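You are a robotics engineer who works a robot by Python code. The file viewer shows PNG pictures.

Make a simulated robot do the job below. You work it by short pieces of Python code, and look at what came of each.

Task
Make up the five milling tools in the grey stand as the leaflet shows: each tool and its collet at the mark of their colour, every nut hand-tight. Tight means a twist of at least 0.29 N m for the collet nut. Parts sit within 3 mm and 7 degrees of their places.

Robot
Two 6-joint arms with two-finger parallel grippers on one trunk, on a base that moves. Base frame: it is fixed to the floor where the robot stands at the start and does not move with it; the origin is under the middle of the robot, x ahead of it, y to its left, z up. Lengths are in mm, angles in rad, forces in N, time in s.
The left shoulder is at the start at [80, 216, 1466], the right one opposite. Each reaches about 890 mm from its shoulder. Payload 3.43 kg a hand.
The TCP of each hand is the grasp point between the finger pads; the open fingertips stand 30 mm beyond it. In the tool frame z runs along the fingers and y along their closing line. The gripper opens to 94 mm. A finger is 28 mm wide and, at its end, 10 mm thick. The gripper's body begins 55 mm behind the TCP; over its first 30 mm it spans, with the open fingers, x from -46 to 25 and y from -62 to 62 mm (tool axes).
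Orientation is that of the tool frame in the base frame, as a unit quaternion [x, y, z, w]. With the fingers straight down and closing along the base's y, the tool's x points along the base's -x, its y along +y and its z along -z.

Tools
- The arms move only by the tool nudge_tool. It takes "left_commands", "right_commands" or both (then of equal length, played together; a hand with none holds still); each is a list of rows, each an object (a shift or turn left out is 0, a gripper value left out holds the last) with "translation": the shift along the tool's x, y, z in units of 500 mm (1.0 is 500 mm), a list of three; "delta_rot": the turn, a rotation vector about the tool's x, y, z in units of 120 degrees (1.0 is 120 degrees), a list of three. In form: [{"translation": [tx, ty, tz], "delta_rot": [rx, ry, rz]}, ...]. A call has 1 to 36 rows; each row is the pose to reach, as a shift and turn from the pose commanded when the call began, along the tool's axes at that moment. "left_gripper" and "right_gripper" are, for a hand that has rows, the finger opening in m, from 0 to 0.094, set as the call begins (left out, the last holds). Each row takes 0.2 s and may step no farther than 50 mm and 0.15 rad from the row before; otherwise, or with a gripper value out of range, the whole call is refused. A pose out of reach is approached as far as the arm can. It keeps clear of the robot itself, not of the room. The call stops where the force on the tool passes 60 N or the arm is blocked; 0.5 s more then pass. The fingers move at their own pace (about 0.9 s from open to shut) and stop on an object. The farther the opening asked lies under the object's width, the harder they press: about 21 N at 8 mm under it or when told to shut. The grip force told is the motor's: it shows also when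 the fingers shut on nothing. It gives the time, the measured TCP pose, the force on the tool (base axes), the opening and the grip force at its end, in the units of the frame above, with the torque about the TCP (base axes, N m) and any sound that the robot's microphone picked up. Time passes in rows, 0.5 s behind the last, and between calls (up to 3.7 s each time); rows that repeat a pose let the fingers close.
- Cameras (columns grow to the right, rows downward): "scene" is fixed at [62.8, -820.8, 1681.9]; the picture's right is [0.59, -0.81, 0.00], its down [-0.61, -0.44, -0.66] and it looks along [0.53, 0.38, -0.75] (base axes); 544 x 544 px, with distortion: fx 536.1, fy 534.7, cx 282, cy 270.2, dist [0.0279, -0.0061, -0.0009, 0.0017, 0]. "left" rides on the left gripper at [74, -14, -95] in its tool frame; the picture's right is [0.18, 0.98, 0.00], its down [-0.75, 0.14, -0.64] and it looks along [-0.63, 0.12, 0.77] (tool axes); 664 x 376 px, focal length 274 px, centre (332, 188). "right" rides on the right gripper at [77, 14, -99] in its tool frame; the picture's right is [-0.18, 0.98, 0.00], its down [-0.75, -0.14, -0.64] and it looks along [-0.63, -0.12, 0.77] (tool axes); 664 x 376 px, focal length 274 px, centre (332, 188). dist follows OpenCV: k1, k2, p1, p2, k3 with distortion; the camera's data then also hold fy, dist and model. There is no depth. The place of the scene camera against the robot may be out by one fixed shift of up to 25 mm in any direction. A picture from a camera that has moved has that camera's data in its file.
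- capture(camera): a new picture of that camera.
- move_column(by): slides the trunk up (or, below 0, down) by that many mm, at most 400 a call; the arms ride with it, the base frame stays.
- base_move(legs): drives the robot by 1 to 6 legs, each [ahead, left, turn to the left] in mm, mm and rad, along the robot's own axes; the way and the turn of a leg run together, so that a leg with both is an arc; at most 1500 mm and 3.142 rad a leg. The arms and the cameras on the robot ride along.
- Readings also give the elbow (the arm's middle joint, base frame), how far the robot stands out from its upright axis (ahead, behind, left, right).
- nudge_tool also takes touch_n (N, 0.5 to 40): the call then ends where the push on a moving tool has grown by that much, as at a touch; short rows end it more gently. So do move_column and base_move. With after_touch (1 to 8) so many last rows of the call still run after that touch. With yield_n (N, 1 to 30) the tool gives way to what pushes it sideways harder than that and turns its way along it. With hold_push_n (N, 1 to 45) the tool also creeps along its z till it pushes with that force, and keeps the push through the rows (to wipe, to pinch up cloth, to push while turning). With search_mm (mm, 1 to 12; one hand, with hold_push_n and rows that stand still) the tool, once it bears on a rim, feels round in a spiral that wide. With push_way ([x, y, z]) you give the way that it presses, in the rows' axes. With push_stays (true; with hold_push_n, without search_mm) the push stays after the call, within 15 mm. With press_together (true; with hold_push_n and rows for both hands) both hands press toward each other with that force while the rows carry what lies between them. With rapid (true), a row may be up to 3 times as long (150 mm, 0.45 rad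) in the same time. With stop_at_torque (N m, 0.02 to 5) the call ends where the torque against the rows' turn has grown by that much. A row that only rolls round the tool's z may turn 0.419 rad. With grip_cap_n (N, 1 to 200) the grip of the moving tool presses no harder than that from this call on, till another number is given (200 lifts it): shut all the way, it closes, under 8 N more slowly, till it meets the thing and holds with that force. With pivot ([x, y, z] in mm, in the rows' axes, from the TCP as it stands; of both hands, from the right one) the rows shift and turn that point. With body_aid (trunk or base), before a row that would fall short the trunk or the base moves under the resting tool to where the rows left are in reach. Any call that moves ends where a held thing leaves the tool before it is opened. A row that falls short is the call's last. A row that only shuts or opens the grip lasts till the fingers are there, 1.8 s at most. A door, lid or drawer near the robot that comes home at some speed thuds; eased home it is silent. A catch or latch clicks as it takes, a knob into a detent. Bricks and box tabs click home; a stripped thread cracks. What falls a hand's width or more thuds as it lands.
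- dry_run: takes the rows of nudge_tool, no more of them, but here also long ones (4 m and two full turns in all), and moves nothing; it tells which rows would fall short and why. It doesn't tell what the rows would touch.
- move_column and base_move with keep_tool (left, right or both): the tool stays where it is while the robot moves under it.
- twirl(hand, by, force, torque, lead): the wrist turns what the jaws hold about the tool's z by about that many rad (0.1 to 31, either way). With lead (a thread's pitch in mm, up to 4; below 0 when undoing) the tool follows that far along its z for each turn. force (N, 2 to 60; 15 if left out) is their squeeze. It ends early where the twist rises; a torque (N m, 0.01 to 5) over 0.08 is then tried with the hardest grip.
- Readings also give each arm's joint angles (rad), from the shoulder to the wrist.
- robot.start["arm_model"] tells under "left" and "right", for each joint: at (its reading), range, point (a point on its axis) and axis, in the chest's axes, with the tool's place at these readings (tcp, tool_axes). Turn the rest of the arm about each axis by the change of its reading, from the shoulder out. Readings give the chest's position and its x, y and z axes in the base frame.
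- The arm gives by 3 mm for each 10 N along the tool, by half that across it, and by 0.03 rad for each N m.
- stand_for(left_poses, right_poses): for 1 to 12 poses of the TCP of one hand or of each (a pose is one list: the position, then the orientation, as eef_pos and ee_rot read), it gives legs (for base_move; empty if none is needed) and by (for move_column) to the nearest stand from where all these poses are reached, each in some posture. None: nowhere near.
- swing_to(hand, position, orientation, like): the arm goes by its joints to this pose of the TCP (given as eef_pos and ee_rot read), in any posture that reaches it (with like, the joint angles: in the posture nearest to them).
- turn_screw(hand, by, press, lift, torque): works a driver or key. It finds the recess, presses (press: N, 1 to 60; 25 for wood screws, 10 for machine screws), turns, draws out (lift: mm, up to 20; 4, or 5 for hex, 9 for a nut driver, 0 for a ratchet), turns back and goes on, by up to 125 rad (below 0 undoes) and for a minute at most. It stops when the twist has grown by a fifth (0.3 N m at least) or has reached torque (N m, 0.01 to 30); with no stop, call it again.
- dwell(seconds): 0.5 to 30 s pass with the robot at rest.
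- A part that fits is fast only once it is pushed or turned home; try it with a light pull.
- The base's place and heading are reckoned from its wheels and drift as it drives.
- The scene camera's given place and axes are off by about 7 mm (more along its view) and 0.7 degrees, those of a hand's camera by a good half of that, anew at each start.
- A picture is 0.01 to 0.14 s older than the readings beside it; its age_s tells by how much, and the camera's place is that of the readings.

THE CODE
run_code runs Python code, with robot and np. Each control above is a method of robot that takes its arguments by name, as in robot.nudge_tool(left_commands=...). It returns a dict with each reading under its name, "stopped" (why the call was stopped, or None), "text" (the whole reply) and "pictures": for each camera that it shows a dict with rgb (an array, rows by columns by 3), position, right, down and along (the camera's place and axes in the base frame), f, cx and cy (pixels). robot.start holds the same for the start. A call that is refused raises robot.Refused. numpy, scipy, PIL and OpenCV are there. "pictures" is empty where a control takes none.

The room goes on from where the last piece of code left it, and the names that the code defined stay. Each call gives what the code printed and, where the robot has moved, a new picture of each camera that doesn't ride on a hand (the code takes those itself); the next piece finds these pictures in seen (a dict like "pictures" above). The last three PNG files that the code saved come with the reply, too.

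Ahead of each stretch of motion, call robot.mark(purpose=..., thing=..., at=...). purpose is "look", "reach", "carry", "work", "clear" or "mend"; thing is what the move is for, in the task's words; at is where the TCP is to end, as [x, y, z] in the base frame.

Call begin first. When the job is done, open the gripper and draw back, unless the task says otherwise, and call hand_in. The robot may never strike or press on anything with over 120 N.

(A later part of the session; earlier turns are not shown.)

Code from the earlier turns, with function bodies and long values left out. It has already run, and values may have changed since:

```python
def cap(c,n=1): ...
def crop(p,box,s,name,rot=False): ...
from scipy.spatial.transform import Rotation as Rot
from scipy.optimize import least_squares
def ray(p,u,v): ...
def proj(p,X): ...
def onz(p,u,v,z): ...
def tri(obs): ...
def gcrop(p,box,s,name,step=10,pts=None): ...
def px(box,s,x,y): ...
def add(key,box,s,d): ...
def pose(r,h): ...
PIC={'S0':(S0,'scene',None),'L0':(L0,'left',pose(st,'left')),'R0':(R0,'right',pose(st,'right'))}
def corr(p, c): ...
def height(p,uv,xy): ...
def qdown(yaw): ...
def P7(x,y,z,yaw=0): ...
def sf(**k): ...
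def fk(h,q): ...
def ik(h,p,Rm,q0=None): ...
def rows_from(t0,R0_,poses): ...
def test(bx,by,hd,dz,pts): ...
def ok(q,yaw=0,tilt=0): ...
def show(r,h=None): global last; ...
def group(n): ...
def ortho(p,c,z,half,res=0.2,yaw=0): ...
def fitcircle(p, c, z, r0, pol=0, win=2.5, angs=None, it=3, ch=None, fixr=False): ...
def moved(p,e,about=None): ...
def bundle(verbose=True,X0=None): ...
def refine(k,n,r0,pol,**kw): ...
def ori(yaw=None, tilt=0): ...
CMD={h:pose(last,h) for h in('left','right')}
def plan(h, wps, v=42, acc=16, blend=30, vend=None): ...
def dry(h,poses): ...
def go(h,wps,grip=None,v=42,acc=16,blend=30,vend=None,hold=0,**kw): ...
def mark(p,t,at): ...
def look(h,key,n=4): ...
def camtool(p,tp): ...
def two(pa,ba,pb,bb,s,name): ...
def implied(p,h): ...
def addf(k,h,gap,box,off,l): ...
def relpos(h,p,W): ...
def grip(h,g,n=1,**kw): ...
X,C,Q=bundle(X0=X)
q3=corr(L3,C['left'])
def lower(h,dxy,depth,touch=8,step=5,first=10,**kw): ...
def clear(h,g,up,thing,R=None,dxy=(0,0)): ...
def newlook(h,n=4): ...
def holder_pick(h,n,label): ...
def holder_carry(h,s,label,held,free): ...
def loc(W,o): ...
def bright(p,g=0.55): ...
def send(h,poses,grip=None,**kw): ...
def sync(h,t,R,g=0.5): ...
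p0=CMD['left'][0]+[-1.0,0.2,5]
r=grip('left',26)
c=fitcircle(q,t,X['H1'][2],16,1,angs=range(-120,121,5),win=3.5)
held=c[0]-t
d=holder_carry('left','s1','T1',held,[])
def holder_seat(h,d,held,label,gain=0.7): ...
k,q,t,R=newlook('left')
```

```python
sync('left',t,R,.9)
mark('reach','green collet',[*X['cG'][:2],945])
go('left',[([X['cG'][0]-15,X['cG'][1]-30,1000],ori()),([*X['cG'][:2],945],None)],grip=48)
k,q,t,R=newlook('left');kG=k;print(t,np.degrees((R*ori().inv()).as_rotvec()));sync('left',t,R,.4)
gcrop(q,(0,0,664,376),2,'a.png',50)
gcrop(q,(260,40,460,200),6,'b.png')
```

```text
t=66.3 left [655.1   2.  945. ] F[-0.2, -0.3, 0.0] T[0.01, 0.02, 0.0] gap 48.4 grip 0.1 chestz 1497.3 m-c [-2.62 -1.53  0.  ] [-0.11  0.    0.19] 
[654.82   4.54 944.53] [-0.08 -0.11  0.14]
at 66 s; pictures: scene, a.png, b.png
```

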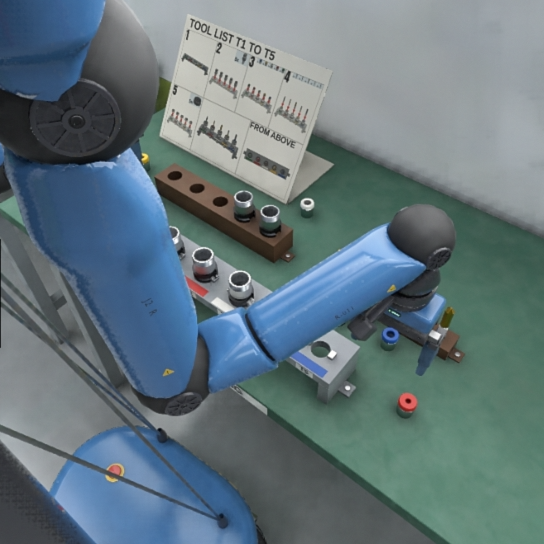

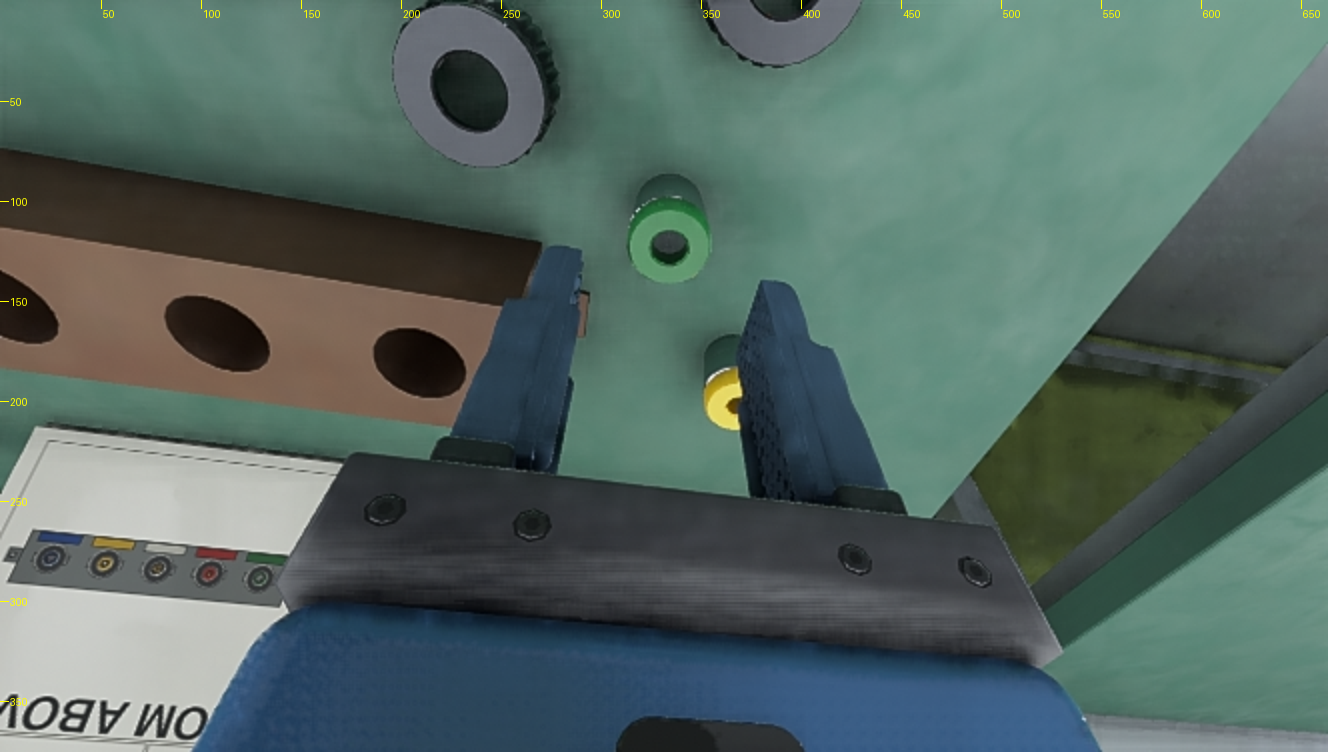

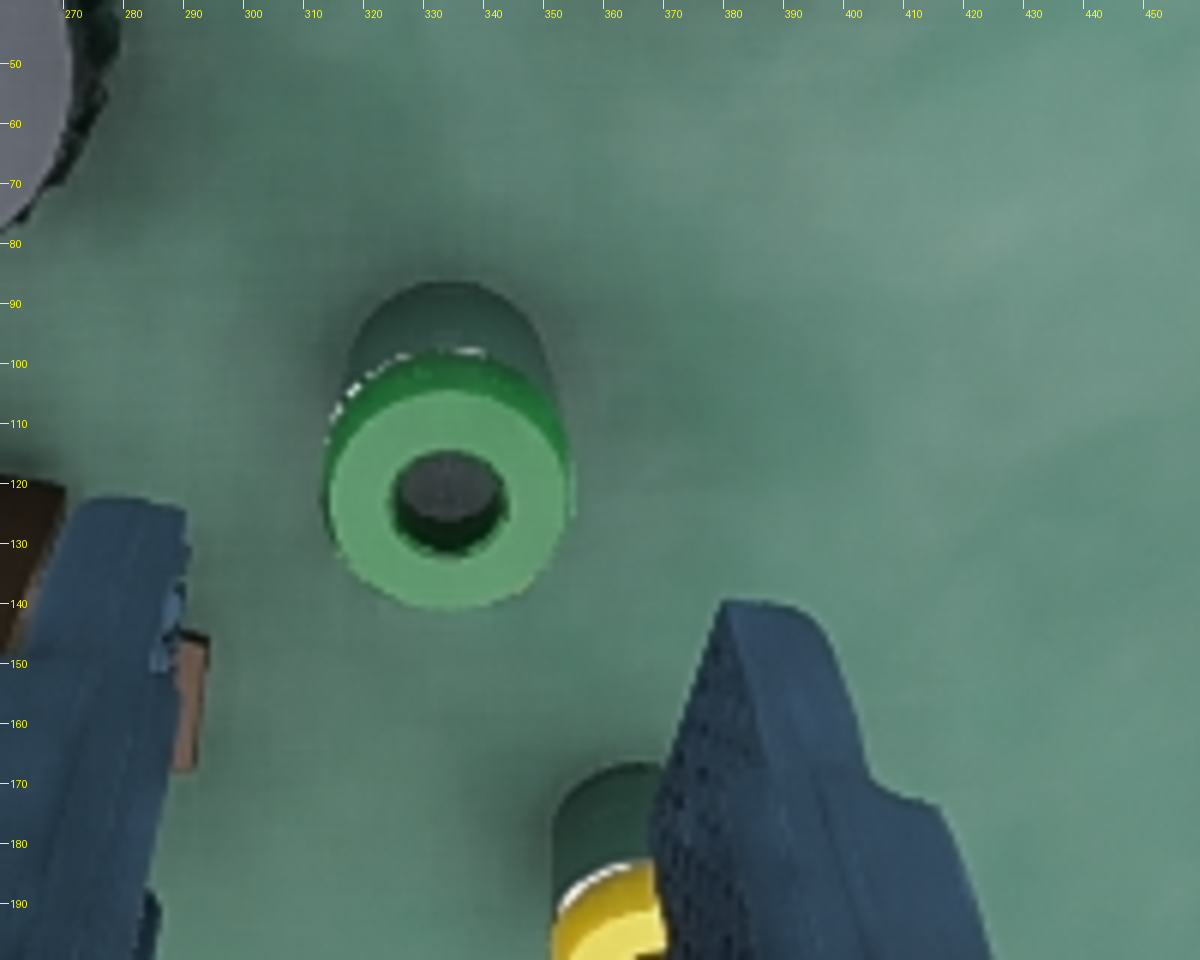

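```python
CMD['right']=(np.array([500.5,-714.5,1031]),Rot.from_rotvec(np.radians([-.1,-.1,0]))*qdown(0))
mark('reach','tool holder for T5',[*X['H5'][:2],946.5])
go('right',[([X['H5'][0]-5,X['H5'][1]-15,1020],ori()),([*X['H5'][:2],995],None)],grip=58)
k,q,t,R=newlook('right');kR=k;print(t,np.degrees((R*ori().inv()).as_rotvec()));sync('right',t,R,.5)
gcrop(q,(0,0,664,376),2,'a.png',50,pts=proj(q,np.array([X[n] for n in X if n[0] in 'Hcn'])))
for n in ['H4','H5']: refine(k,n,16,1,win=3.5)
refine(k,'cW',8,1);refine(k,'nD',12,1,win=3.5)
two(q,(250,110,310,200),q,(370,95,430,185),10,'b.png')
```

```text
t=69.1 right [ 691.8 -362.5  996. ] F[-0.7, 0.1, -0.6] T[0.01, 0.01, -0.01] gap 57.9 grip 0.0 chestz 1497.3 m-c [-1.35 -0.58  1.  ] [0.   0.   0.19] 
[ 692.9  -361.72  997.12] [ 0.02 -0.25  0.21]
R23 H4 [1.16 0.86 0.  ] 16.01 0.07 64
R23 H5 [0.81 0.98 0.  ] 16.09 0.18 69
R23 cW [1.45 1.   0.  ] 7.77 0.1 72
R23 nD [1.09 1.96 0.  ] 10.3 0.11 72
at 69 s; pictures: scene, a.png, b.png
```

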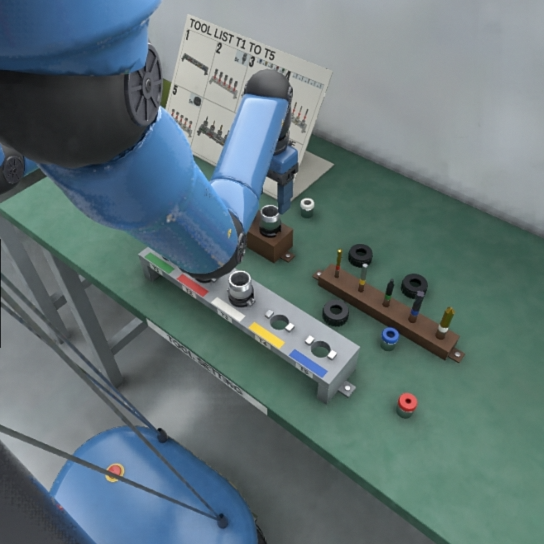

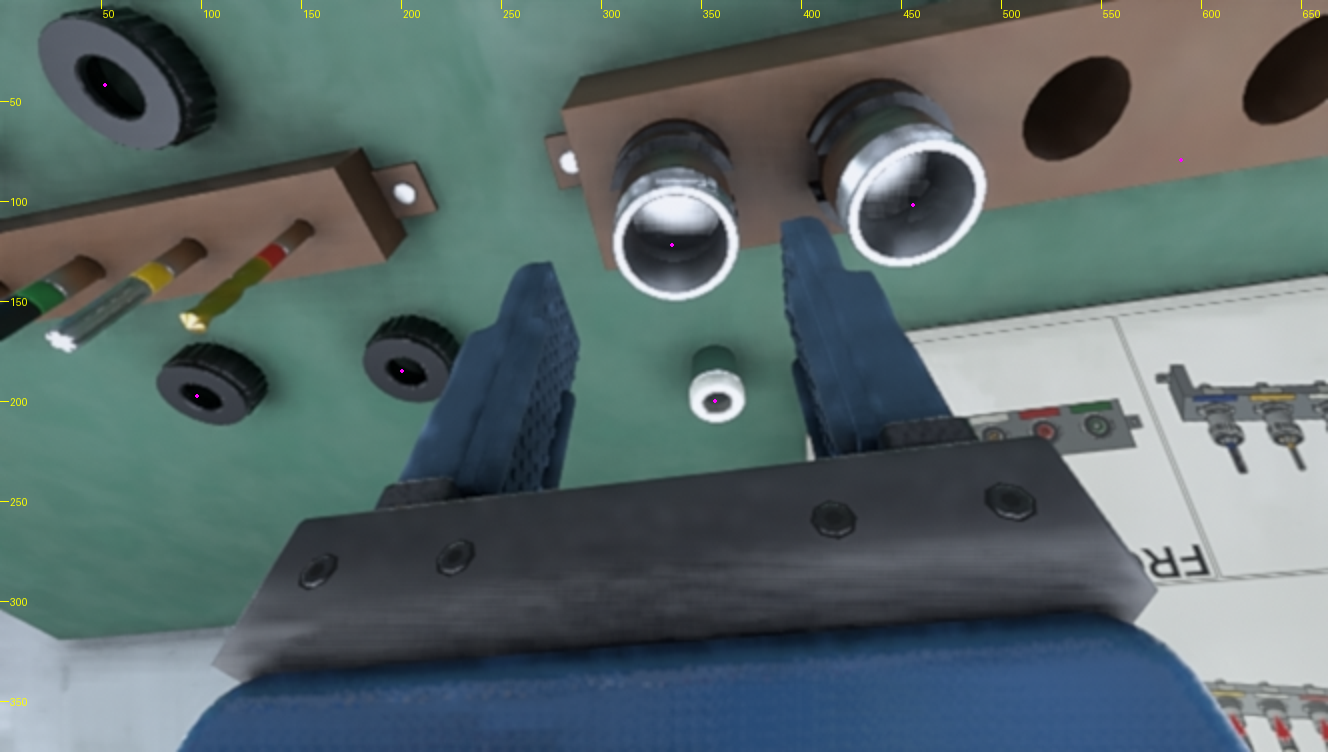

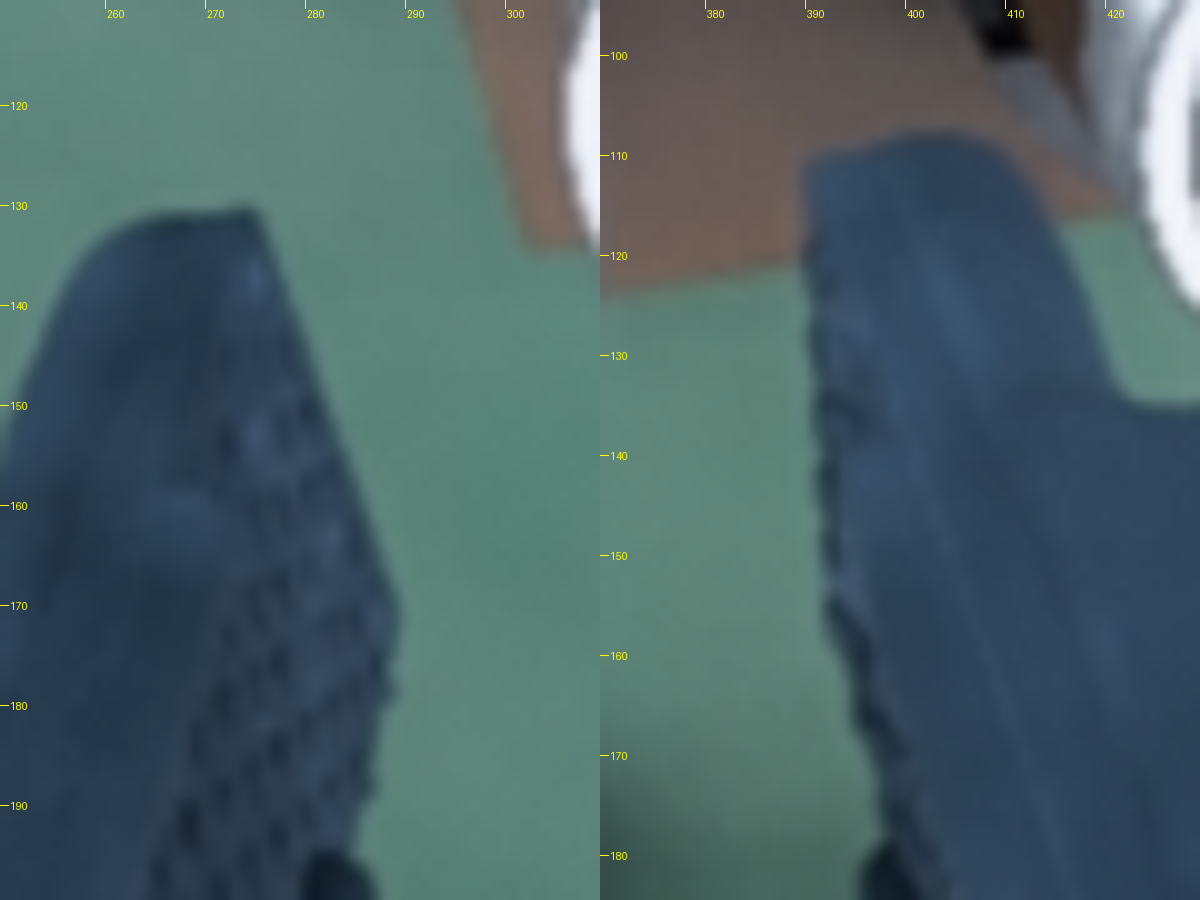

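```python
addf(k,'right',58,(250,110),0,[((1,-1),(258,204)),((-1,-1),(402,612))]);addf(k,'right',58,(370,95),600,[((1,1),(801,158)),((-1,1),(822,605))])
refine(k,'nC',10.4,1,win=3);refine(k,'nE',10.4,1,win=3)
refine(kG,'cG',6.2,1);refine(kG,'nA',10.4,1,win=3)
for kk,n in [('L0','nA'),('L0','nB'),('L1','nD'),('L1','nE'),('L4','nA'),('L4','nC'),('L4','nE'),('S0','nC'),('S0','nD'),('S0','nE')]: refine(kk,n,10.4,1,win=3)
add(k,(0,0),2,dict(bNRt=(563,109),bFRt=(605,270),bNRb=(581,78)))
X,C,Q=bundle(X0=X)
for n in X:
    if n[0] in 'Hcn' or n in('s1','s2','s3','s4','s5'): print(n,X[n])
q=corr(PIC[k][0],C['right']);c=fitcircle(q,X['H5'],X['H5'][2],16,1)[0];print('rel',c-t)
tgt=CMD['right'][0]+(c-t)+[0,0,4.5]
go('right',[(tgt+[0,0,30],ori()),(tgt,None)],v=25,acc=12)
r=grip('right',26);assert 37<r['right_finger_gap']<41
k,q,t,R=newlook('right');c=fitcircle(q,t,X['H5'][2],16,1,angs=range(-120,121,5),win=3.5);held=c[0]-t;print(held,c[1:]);sync('right',t,R,.3)
d=holder_carry('right','s5','T5',held,['s4'])
```

```text
R23 nC [1.61 1.17 0.  ] 11.53 0.12 65
R23 nE [1.72 1.9  0.  ] 10.26 0.25 71
L22 cG [-1.06  3.01  0.  ] 6.5 0.16 69
L22 nA [0.2  3.79 0.  ] 11.76 0.07 72
L0 nA [0.92 0.35 0.  ] 11.73 0.11 72
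L0 nB [0.35 0.13 0.  ] 11.71 0.14 72
L1 nD [0.82 0.05 0.  ] 11.72 0.12 72
L1 nE [ 1.42 -0.72  0.  ] 11.58 0.25 72
L4 nA [1.47 1.3  0.  ] 11.67 0.16 59
L4 nC [ 0.43 -0.08  0.  ] 11.21 0.2 72
L4 nE [0.93 0.19 0.  ] 10.56 0.28 72
S0 nC [ 0.1  -0.28  0.  ] 11.22 0.13 72
S0 nD [-0.07  0.01  0.  ] 10.68 0.12 72
S0 nE [ 0.27 -0.48  0.  ] 10.78 0.21 72
scene [ 9.16 17.06  5.24] [0.02 0.61 0.24]
left [  0.27  -2.15 -12.25] [-0.05 -0.    0.18]
right [-0.42  0.7   3.39] [-0.18 -0.43 -0.27]
fing [13.36 29.98 10.66] odo [-0.06 -0.76 -0.02] [0.   0.   0.27] {'H': 941.3, 'block': 889.1, 'c': 872.7, 'n': 859.8, 'stand': 907.5, 'table': 838.0, 'tblock': 866.9}
L0 [-1.28  0.6   0.12] [0.01 0.05 0.05]
L1 [ 0.3   0.53 -0.38] [ 0.05 -0.02 -0.07]
L2 [ 1.25 -0.32  0.1 ] [-0.01 -0.02  0.06]
L22 [ 0.25 -1.13  0.39] [-0.03 -0.02 -0.02]
L3 [-0.44  1.36 -0.26] [0.   0.02 0.04]
L4 [-1.26  1.18  0.13] [ 0.03  0.01 -0.02]
R0 [-0.07 -0.16 -0.27] [ 0.    0.01 -0.04]
R1 [ 0.33 -1.4   0.21] [-0.01 -0.03 -0.  ]
R23 [-0.55 -0.1  -0.05] [-0.04  0.03  0.01]
res ('R0', 'H1') [-1.04  0.53]
res ('L1', 'nA') [-0.27  1.05]
res ('R1', 'bNRt') [1.06 0.23]
H1 [709.91 -81.13 941.25]
H2 [ 705.84 -151.22  941.27]
H3 [ 701.74 -221.26  941.25]
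H4 [ 697.89 -291.23  941.28]
H5 [ 693.85 -361.17  941.25]
cB [ 617.27 -680.73  872.68]
cG [658.09   5.45 872.61]
cR [ 517.55 -764.79  872.68]
cW [ 824.46 -366.92  872.73]
cY [728.97  46.19 872.65]
nA [620.27 -62.54 859.84]
nB [577.36  27.87 859.79]
nC [ 617.66 -569.14  859.78]
nD [ 774.06 -533.3   859.77]
nE [ 763.87 -660.79  859.76]
s1 [ 519.47 -255.12  907.49]
s2 [ 514.46 -342.97  907.49]
s3 [ 509.22 -430.72  907.5 ]
s4 [ 504.4  -518.47  907.51]
s5 [ 499.39 -606.19  907.47]
rel [  1.55   0.72 -55.88]
t=70.3 right [ 694.2 -362.5  942.3] F[0.0, 0.4, 0.7] T[0.01, 0.0, -0.02] gap 57.9 grip 0.0 chestz 1497.3 m-c [-0.38 -1.4  -2.38] [ 0.11 -0.    0.19] 
t=71.1 right [ 694.1 -362.4  942.6] F[-1.8, 0.4, 0.3] T[-0.01, -0.09, -0.01] gap 38.7 grip 21.2 chestz 1497.3 m-c [-0.48 -1.3  -2.08] [-0.12 -0.11 -0.04] 
[ 0.5  -0.45 -3.24] (np.float64(16.312902414299792), 0.09244334335310711, 43)
t=74.1 right [ 497.2 -607.7 1023.5] F[0.0, 0.4, -5.7] T[0.02, -0.03, -0.03] gap 38.7 grip 20.7 chestz 1497.7 m-c [-1.69 -1.95 -0.5 ] [-0.08  0.27 -0.09] 
held [ 0.61 -0.43 -3.24] (np.float64(16.15636218582295), 0.13324836128091455, 62)
hole [-0.32 -0.02  0.  ] (16.3, 0.073726990782081, 31)
s4 [-0.41 -0.09  0.  ]
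corr [   0.84    0.42 -113.23]
at 74 s; pictures: scene, a.png
```

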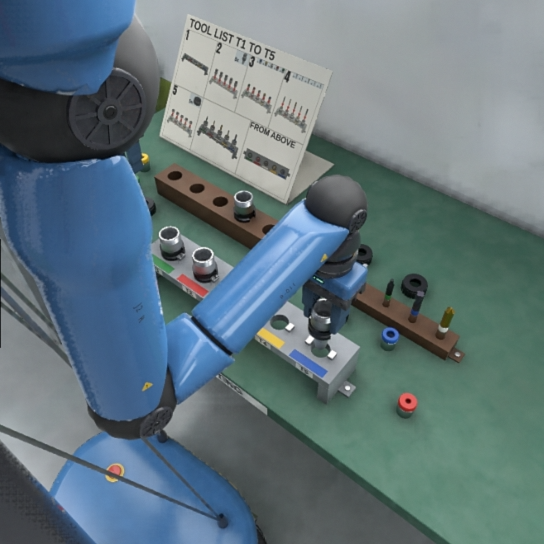

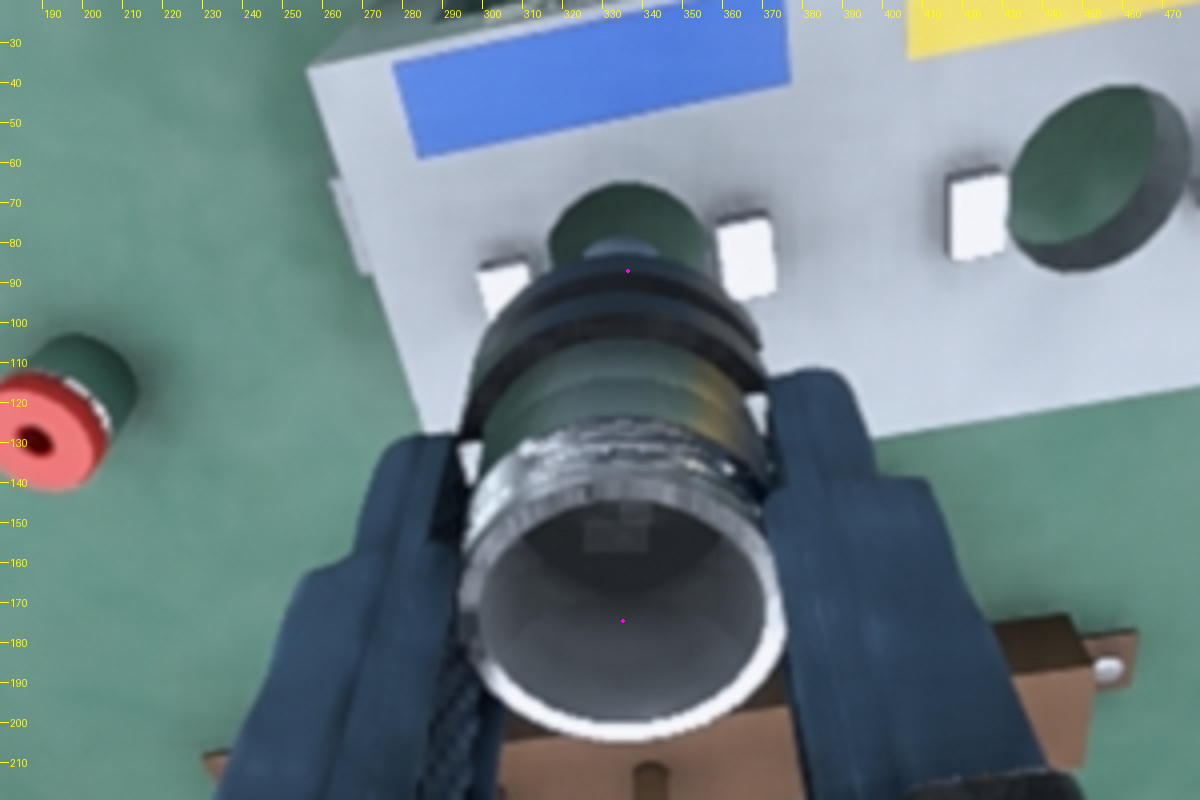

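```python
def wiggle(h,rad=1.2,push=9,n=8,**kw):
    p0,R=CMD[h];ps=[(p0+rad*min(1,(i+1)/2)*np.array([np.cos(np.pi+i*1.05),np.sin(np.pi+i*1.05),0]),R) for i in range(n-1)]+[(p0,R)]
    return send(h,ps,hold_push_n=push,**kw)
def holder_seat(h,d,held,label,gain=0.6):
    r=lower(h,gain*d[:2],-d[2]-52.3+5,touch=12)
    top=pose(r,h)[0][2]+held[2];print('top',top)
    if top>963:
        mark('work','tool holder at '+label,CMD[h][0]-[0,0,6])
        r=wiggle(h);top=pose(r,h)[0][2]+held[2];print('top',top)
    k,q,t,R=newlook(h);sync(h,t,R,.4);print('top by cam',t[2]+held[2]);gcrop(q,(180,20,480,220),4,'a.png')
    assert top<963
holder_seat('right',d,held,'T5')
clear('right',56,48,'tool holder at T5')
k,q,t,R=newlook('right');sync('right',t,R,.5);print(fitcircle(q,X['s5'],959.7,16.1,1));gcrop(q,(0,0,664,376),2,'b.png',50);kT5=k
```

```text
t=77.4 right [ 501.7 -609.2  968.4] F[0.0, 0.5, -4.5] T[0.0, 0.0, -0.02] gap 38.7 grip 21.1 chestz 1497.4 m-c [ 2.31 -3.7   0.  ] [-0.08  0.27 -0.21] stopped in row 14 (right hand): the force on the tool changed by as much as was asked; the commanded pose now lies on the row's line, as far along as the tool got
top 965.1609485557061
t=79.2 right [ 500.  -608.4  961.9] F[-1.7, -0.5, 3.5] T[0.04, -0.06, -0.04] gap 38.7 grip 20.9 chestz 1497.4 m-c [0. 0. 0.] [-0.1  -0.19 -0.21] 
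top 958.6609485557061
top by cam 957.1864170708142
t=81.3 right [ 500.8 -608.4 1005.6] F[-0.3, 0.2, 0.1] T[0.02, 0.04, 0.0] gap 55.6 grip 0.1 chestz 1497.4 m-c [ 0.65 -0.84 -3.71] [ 0.1  -0.02 -0.14] 
(array([ 500.14, -608.87,  959.7 ]), np.float64(15.960758351074762), 0.07444519295395757, 60)
at 81 s; pictures: scene, a.png, b.png
```

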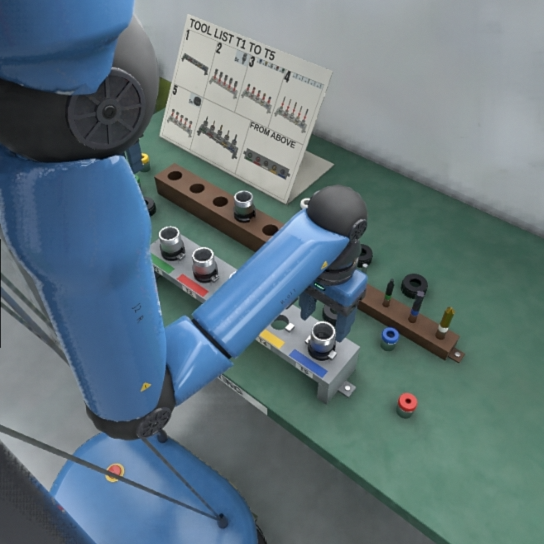

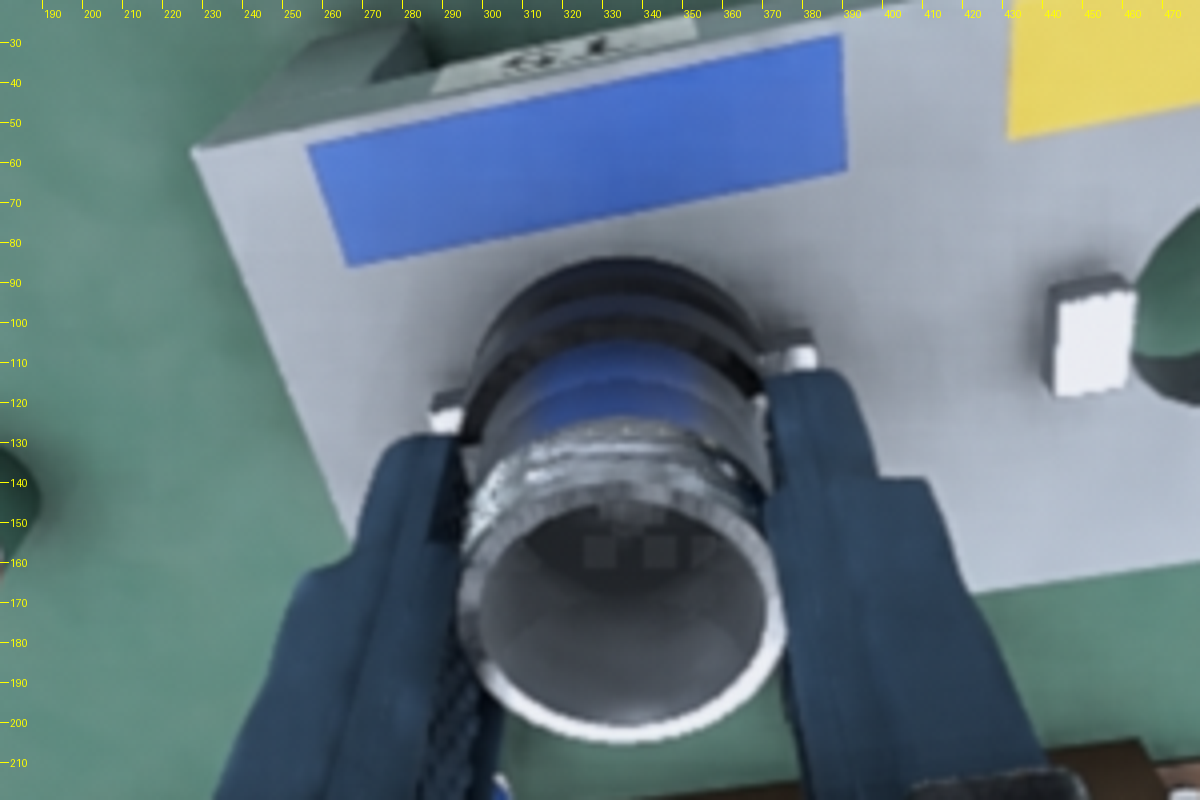

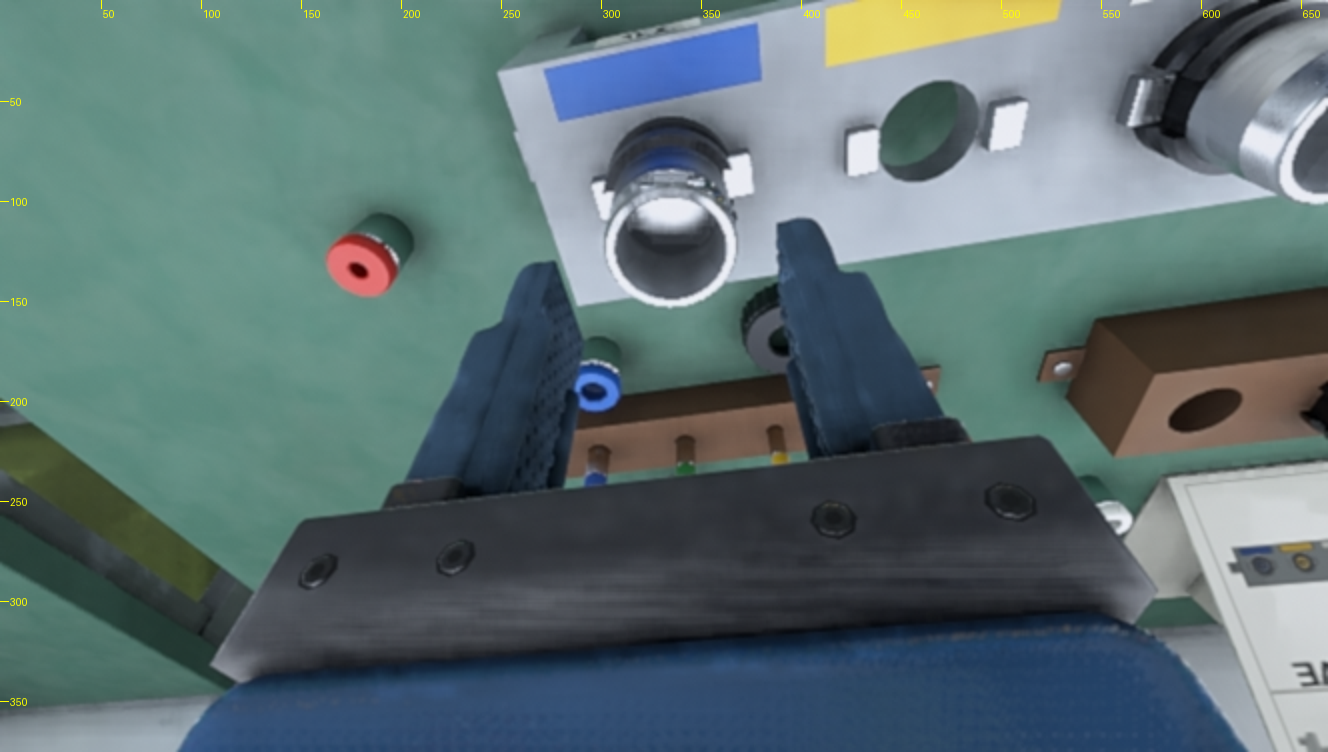

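```python
sync('right',t,R,.5)
def holder_pick(h,n,label):
    p=np.r_[X[n][:2],X[n][2]+6.5];mark('reach','tool holder for '+label,p)
    go(h,[([p[0],p[1],1010],ori()),(p,None)],grip=58,blend=28,vend=11)
    r=grip(h,26);assert 37<r[h+'_finger_gap']<41
    k,q,t,R=newlook(h);sync(h,t,R,.3)
    c=fitcircle(q,t,X[n][2],16,1,angs=range(-120,121,5),win=3.5);print('held',c[0]-t,c[1:]);return c[0]-t
held=holder_pick('right','H4','T4')
d=holder_carry('right','s4','T4',held,[])
```

```text
t=84.4 right [ 695.5 -290.3  947.3] F[-0.5, 0.0, 0.5] T[0.0, 0.02, 0.01] gap 57.5 grip 0.0 chestz 1497.4 m-c [-2.39  0.93 -0.48] [0.12 0.11 0.19] 
t=85.4 right [ 695.9 -292.5  946.4] F[0.8, -2.4, -0.4] T[0.0, -0.03, -0.01] gap 38.6 grip 21.3 chestz 1498.5 m-c [-1.99 -1.27 -1.38] [-0.11  0.12  0.08] 
held [ 1.69 -0.4  -5.95] (np.float64(16.25534294659362), 0.09518446049416873, 44)
t=88.2 right [ 501.  -517.3 1020.8] F[0.0, -0.3, -6.1] T[0.01, 0.01, 0.0] gap 38.6 grip 21.0 chestz 1498.5 m-c [-1.7   0.77 -3.2 ] [0.11 0.   0.24] 
held [ 1.24 -0.22 -5.95] (np.float64(15.980418955820461), 0.06930032935061448, 57)
hole [-1.01 -0.47  0.  ] (16.3, 0.043500948944638296, 28)
corr [   0.78   -1.71 -107.92]
at 88 s; pictures: scene, a.png
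```

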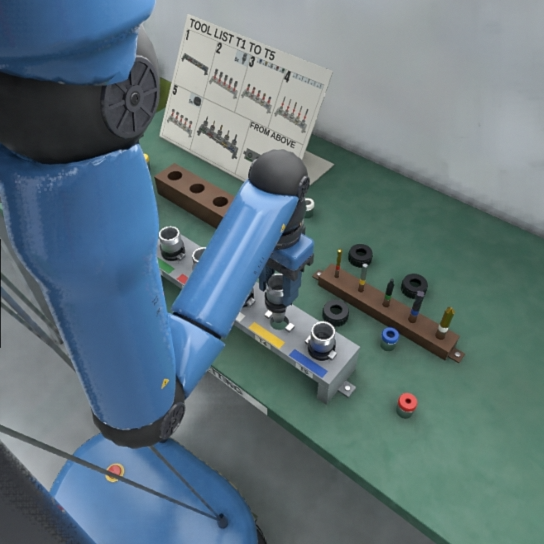

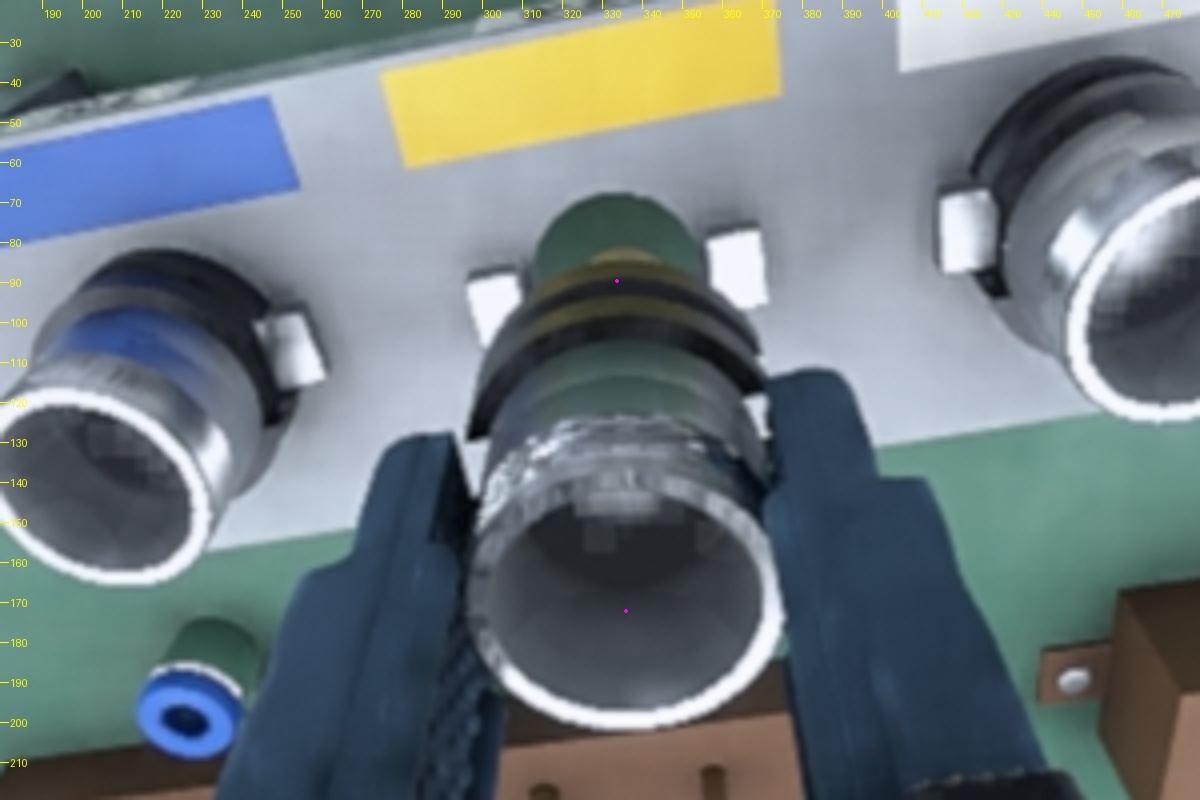

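```python
holder_seat('right',np.array([-0.5,-1.2,d[2]]),held,'T4',gain=1)
clear('right',50,48,'tool holder at T4')
k,q,t,R=newlook('right');sync('right',t,R,.7);kT4=k
for n in ['s3','s4','s5']: print(fitcircle(q,X[n],959.7,16.1,1,win=3.5),X[n])
gcrop(q,(0,0,664,376),2,'b.png',50)
```

```text
t=91.1 right [ 502.3 -519.   966.8] F[1.2, -1.4, 2.0] T[-0.05, 0.06, -0.01] gap 38.9 grip 21.0 chestz 1498.5 m-c [0.1  0.27 3.42] [-0.    0.01  0.24] 
top 960.8488027427558
top by cam 961.3039292464895
t=93.5 right [ 502.2 -520.9 1009.8] F[0.2, 0.4, -0.3] T[-0.05, -0.03, -0.01] gap 49.4 grip 0.0 chestz 1497.6 m-c [-0.49 -2.1  -3.13] [ 0.11 -0.13  0.16] 
(array([ 508.44, -432.97,  959.7 ]), np.float64(15.990098124432553), 0.09763417507990546, 72) [ 509.22 -430.72  907.5 ]
(array([ 503.17, -519.95,  959.7 ]), np.float64(16.059829873717902), 0.0876865092744179, 62) [ 504.4  -518.47  907.51]
(array([ 499.45, -608.78,  959.7 ]), np.float64(15.925314383191878), 0.09395409029409851, 72) [ 499.39 -606.19  907.47]
at 93 s; pictures: scene, a.png, b.png
```

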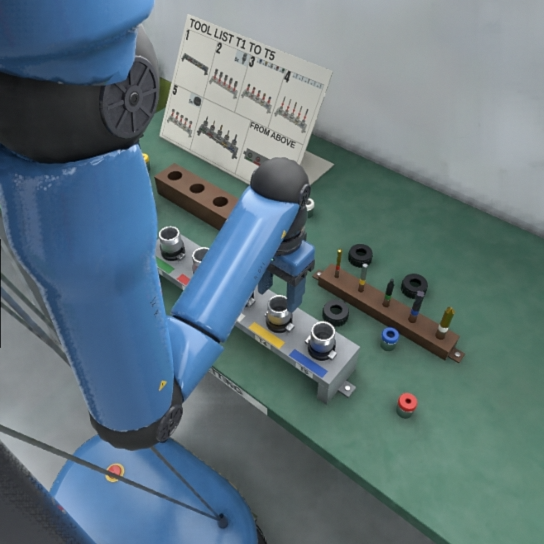

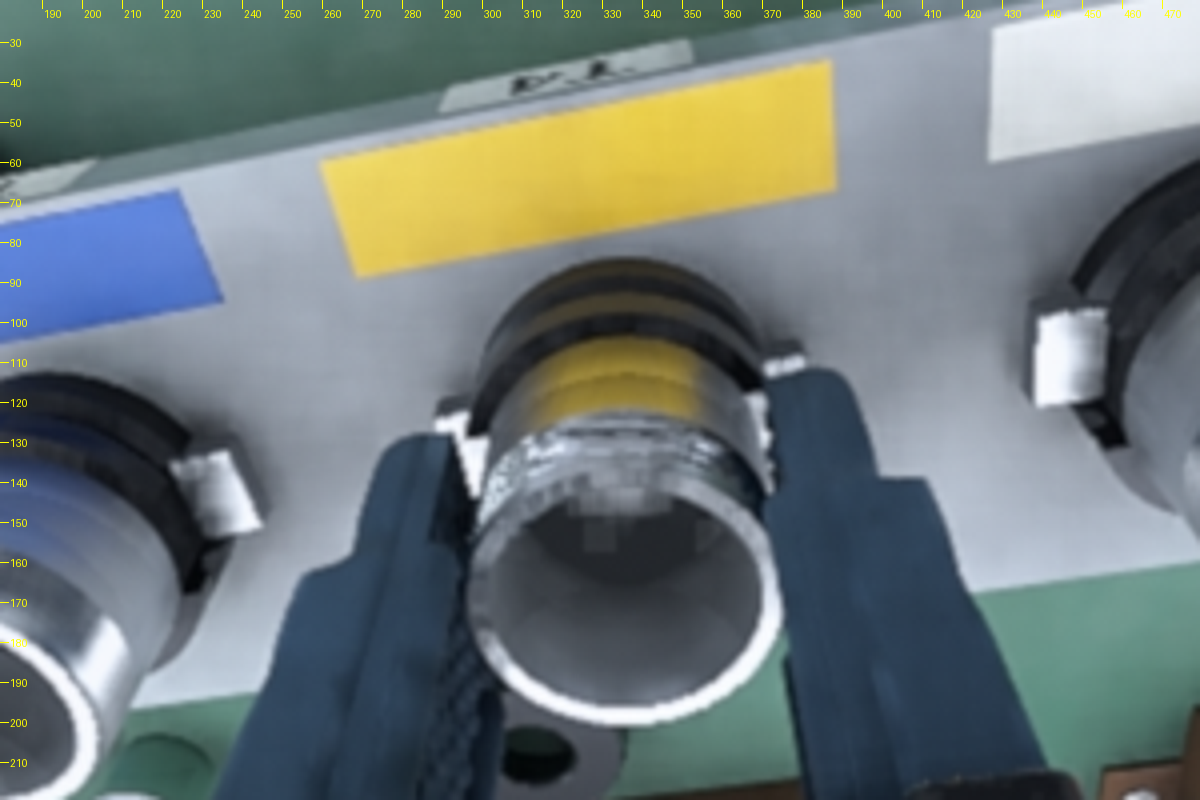

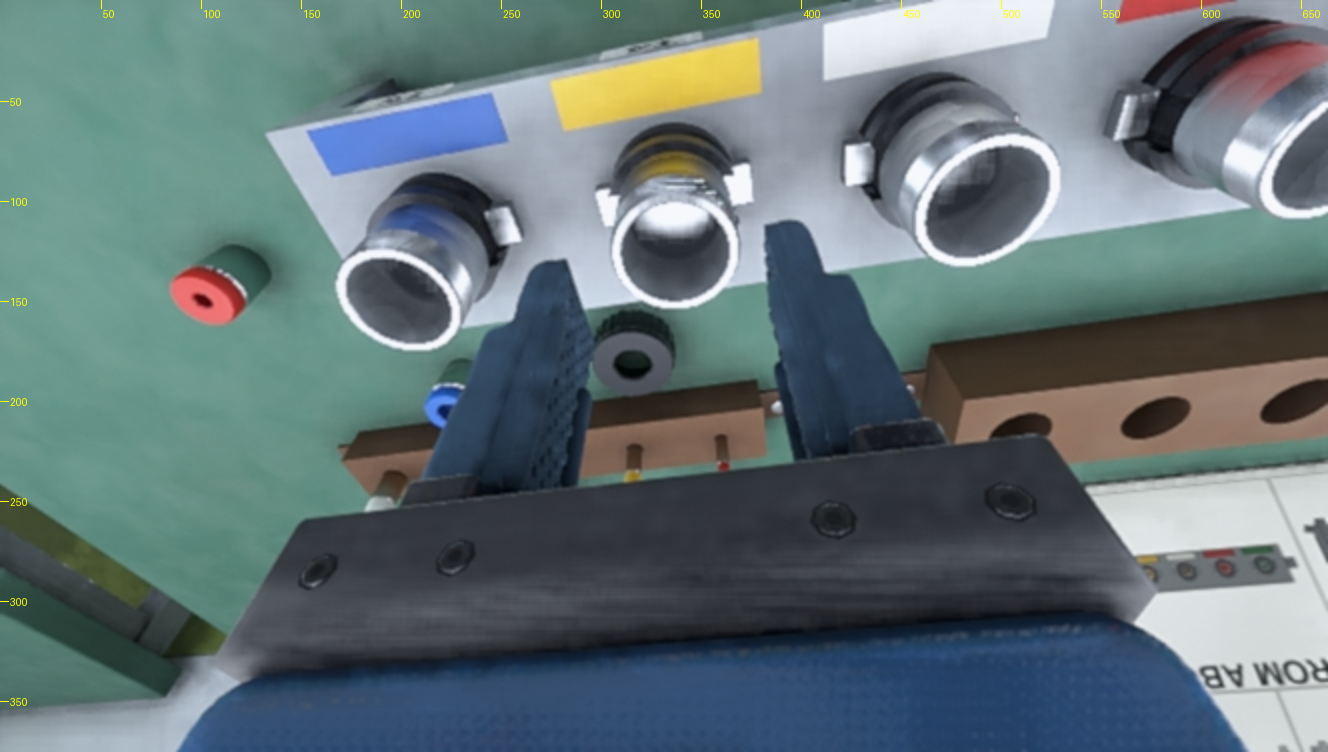

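```python
qg=corr(PIC[kG][0],C['left']);cg=fitcircle(qg,X['cG'],X['cG'][2],6.3,1,win=4)
print('hole',cg)
print('top',fitcircle(qg,cg[0],cg[0][2],13.5,0,win=1.5))
def edge_r(q,c,uv,z): w=onz(q,*uv,z);return np.linalg.norm(w[:2]-c[:2])
b=((260,40),6)
print('bottom r',edge_r(qg,cg[0],px(*b,448,282),838))
for r_ in (13.5,14,14.5): 
    o,dd=ray(qg,*px(*b,450,350));tt=(np.linalg.norm(cg[0][:2]-o[:2])-r_)/np.linalg.norm(dd[:2]);print('head lower edge z for r',r_,(o+tt*dd)[2])
# bore floor of H5 in L1
q1=Q['L1'];b=((310,0),5.5);pts=[(303,290),(330,316),(365,324),(405,312),(438,282),(456,235),(452,198)]
def f(x): return [np.linalg.norm(onz(q1,*px(*b,*p_),x[0])[:2]-X['H5'][:2])-x[1] for p_ in pts]
s=least_squares(f,[915,13]);print('floor',X['H5'][2]-s.x[0],s.x[1],s.fun)
pts=[(668,402),(700,413),(740,398),(775,360),(796,315),(795,287)]
def f(x): return [np.linalg.norm(onz(q1,*px(*b,*p_),x[0])[:2]-X['H4'][:2])-x[1] for p_ in pts]
s=least_squares(f,[915,13]);print('floor',X['H4'][2]-s.x[0],s.x[1],s.fun)
q3=Q['L3'];gcrop(bright(q3,.7),(580,50,664,220),7,'a.png')
q4=Q['L4'];gcrop(bright(q4,.7),(0,110,260,250),5,'b.png')
gcrop(bright(Q['R23'],.7),(0,90,170,190),7,'c.png')
```

```text
hole (array([657.35,   6.71, 872.61]), np.float64(6.525665069028031), 0.17330649226428152, 72)
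top (array([657.89,   6.79, 872.61]), np.float64(13.793939613321974), 0.10367839757517583, 68)
bottom r 12.95123801326265
head lower edge z for r 13.5 861.5066179423916
head lower edge z for r 14 862.7575540355194
head lower edge z for r 14.5 864.0084901286474
floor 26.035058619489746 15.276680552683924 [-0.18 -0.11 -0.15 -0.16  0.14  0.33  0.12]
floor 27.68645593405006 15.121528270290328 [-0.73  0.32  0.01 -0.61  0.4   0.6 ]
at 93 s; pictures: a.png, b.png, c.png
```

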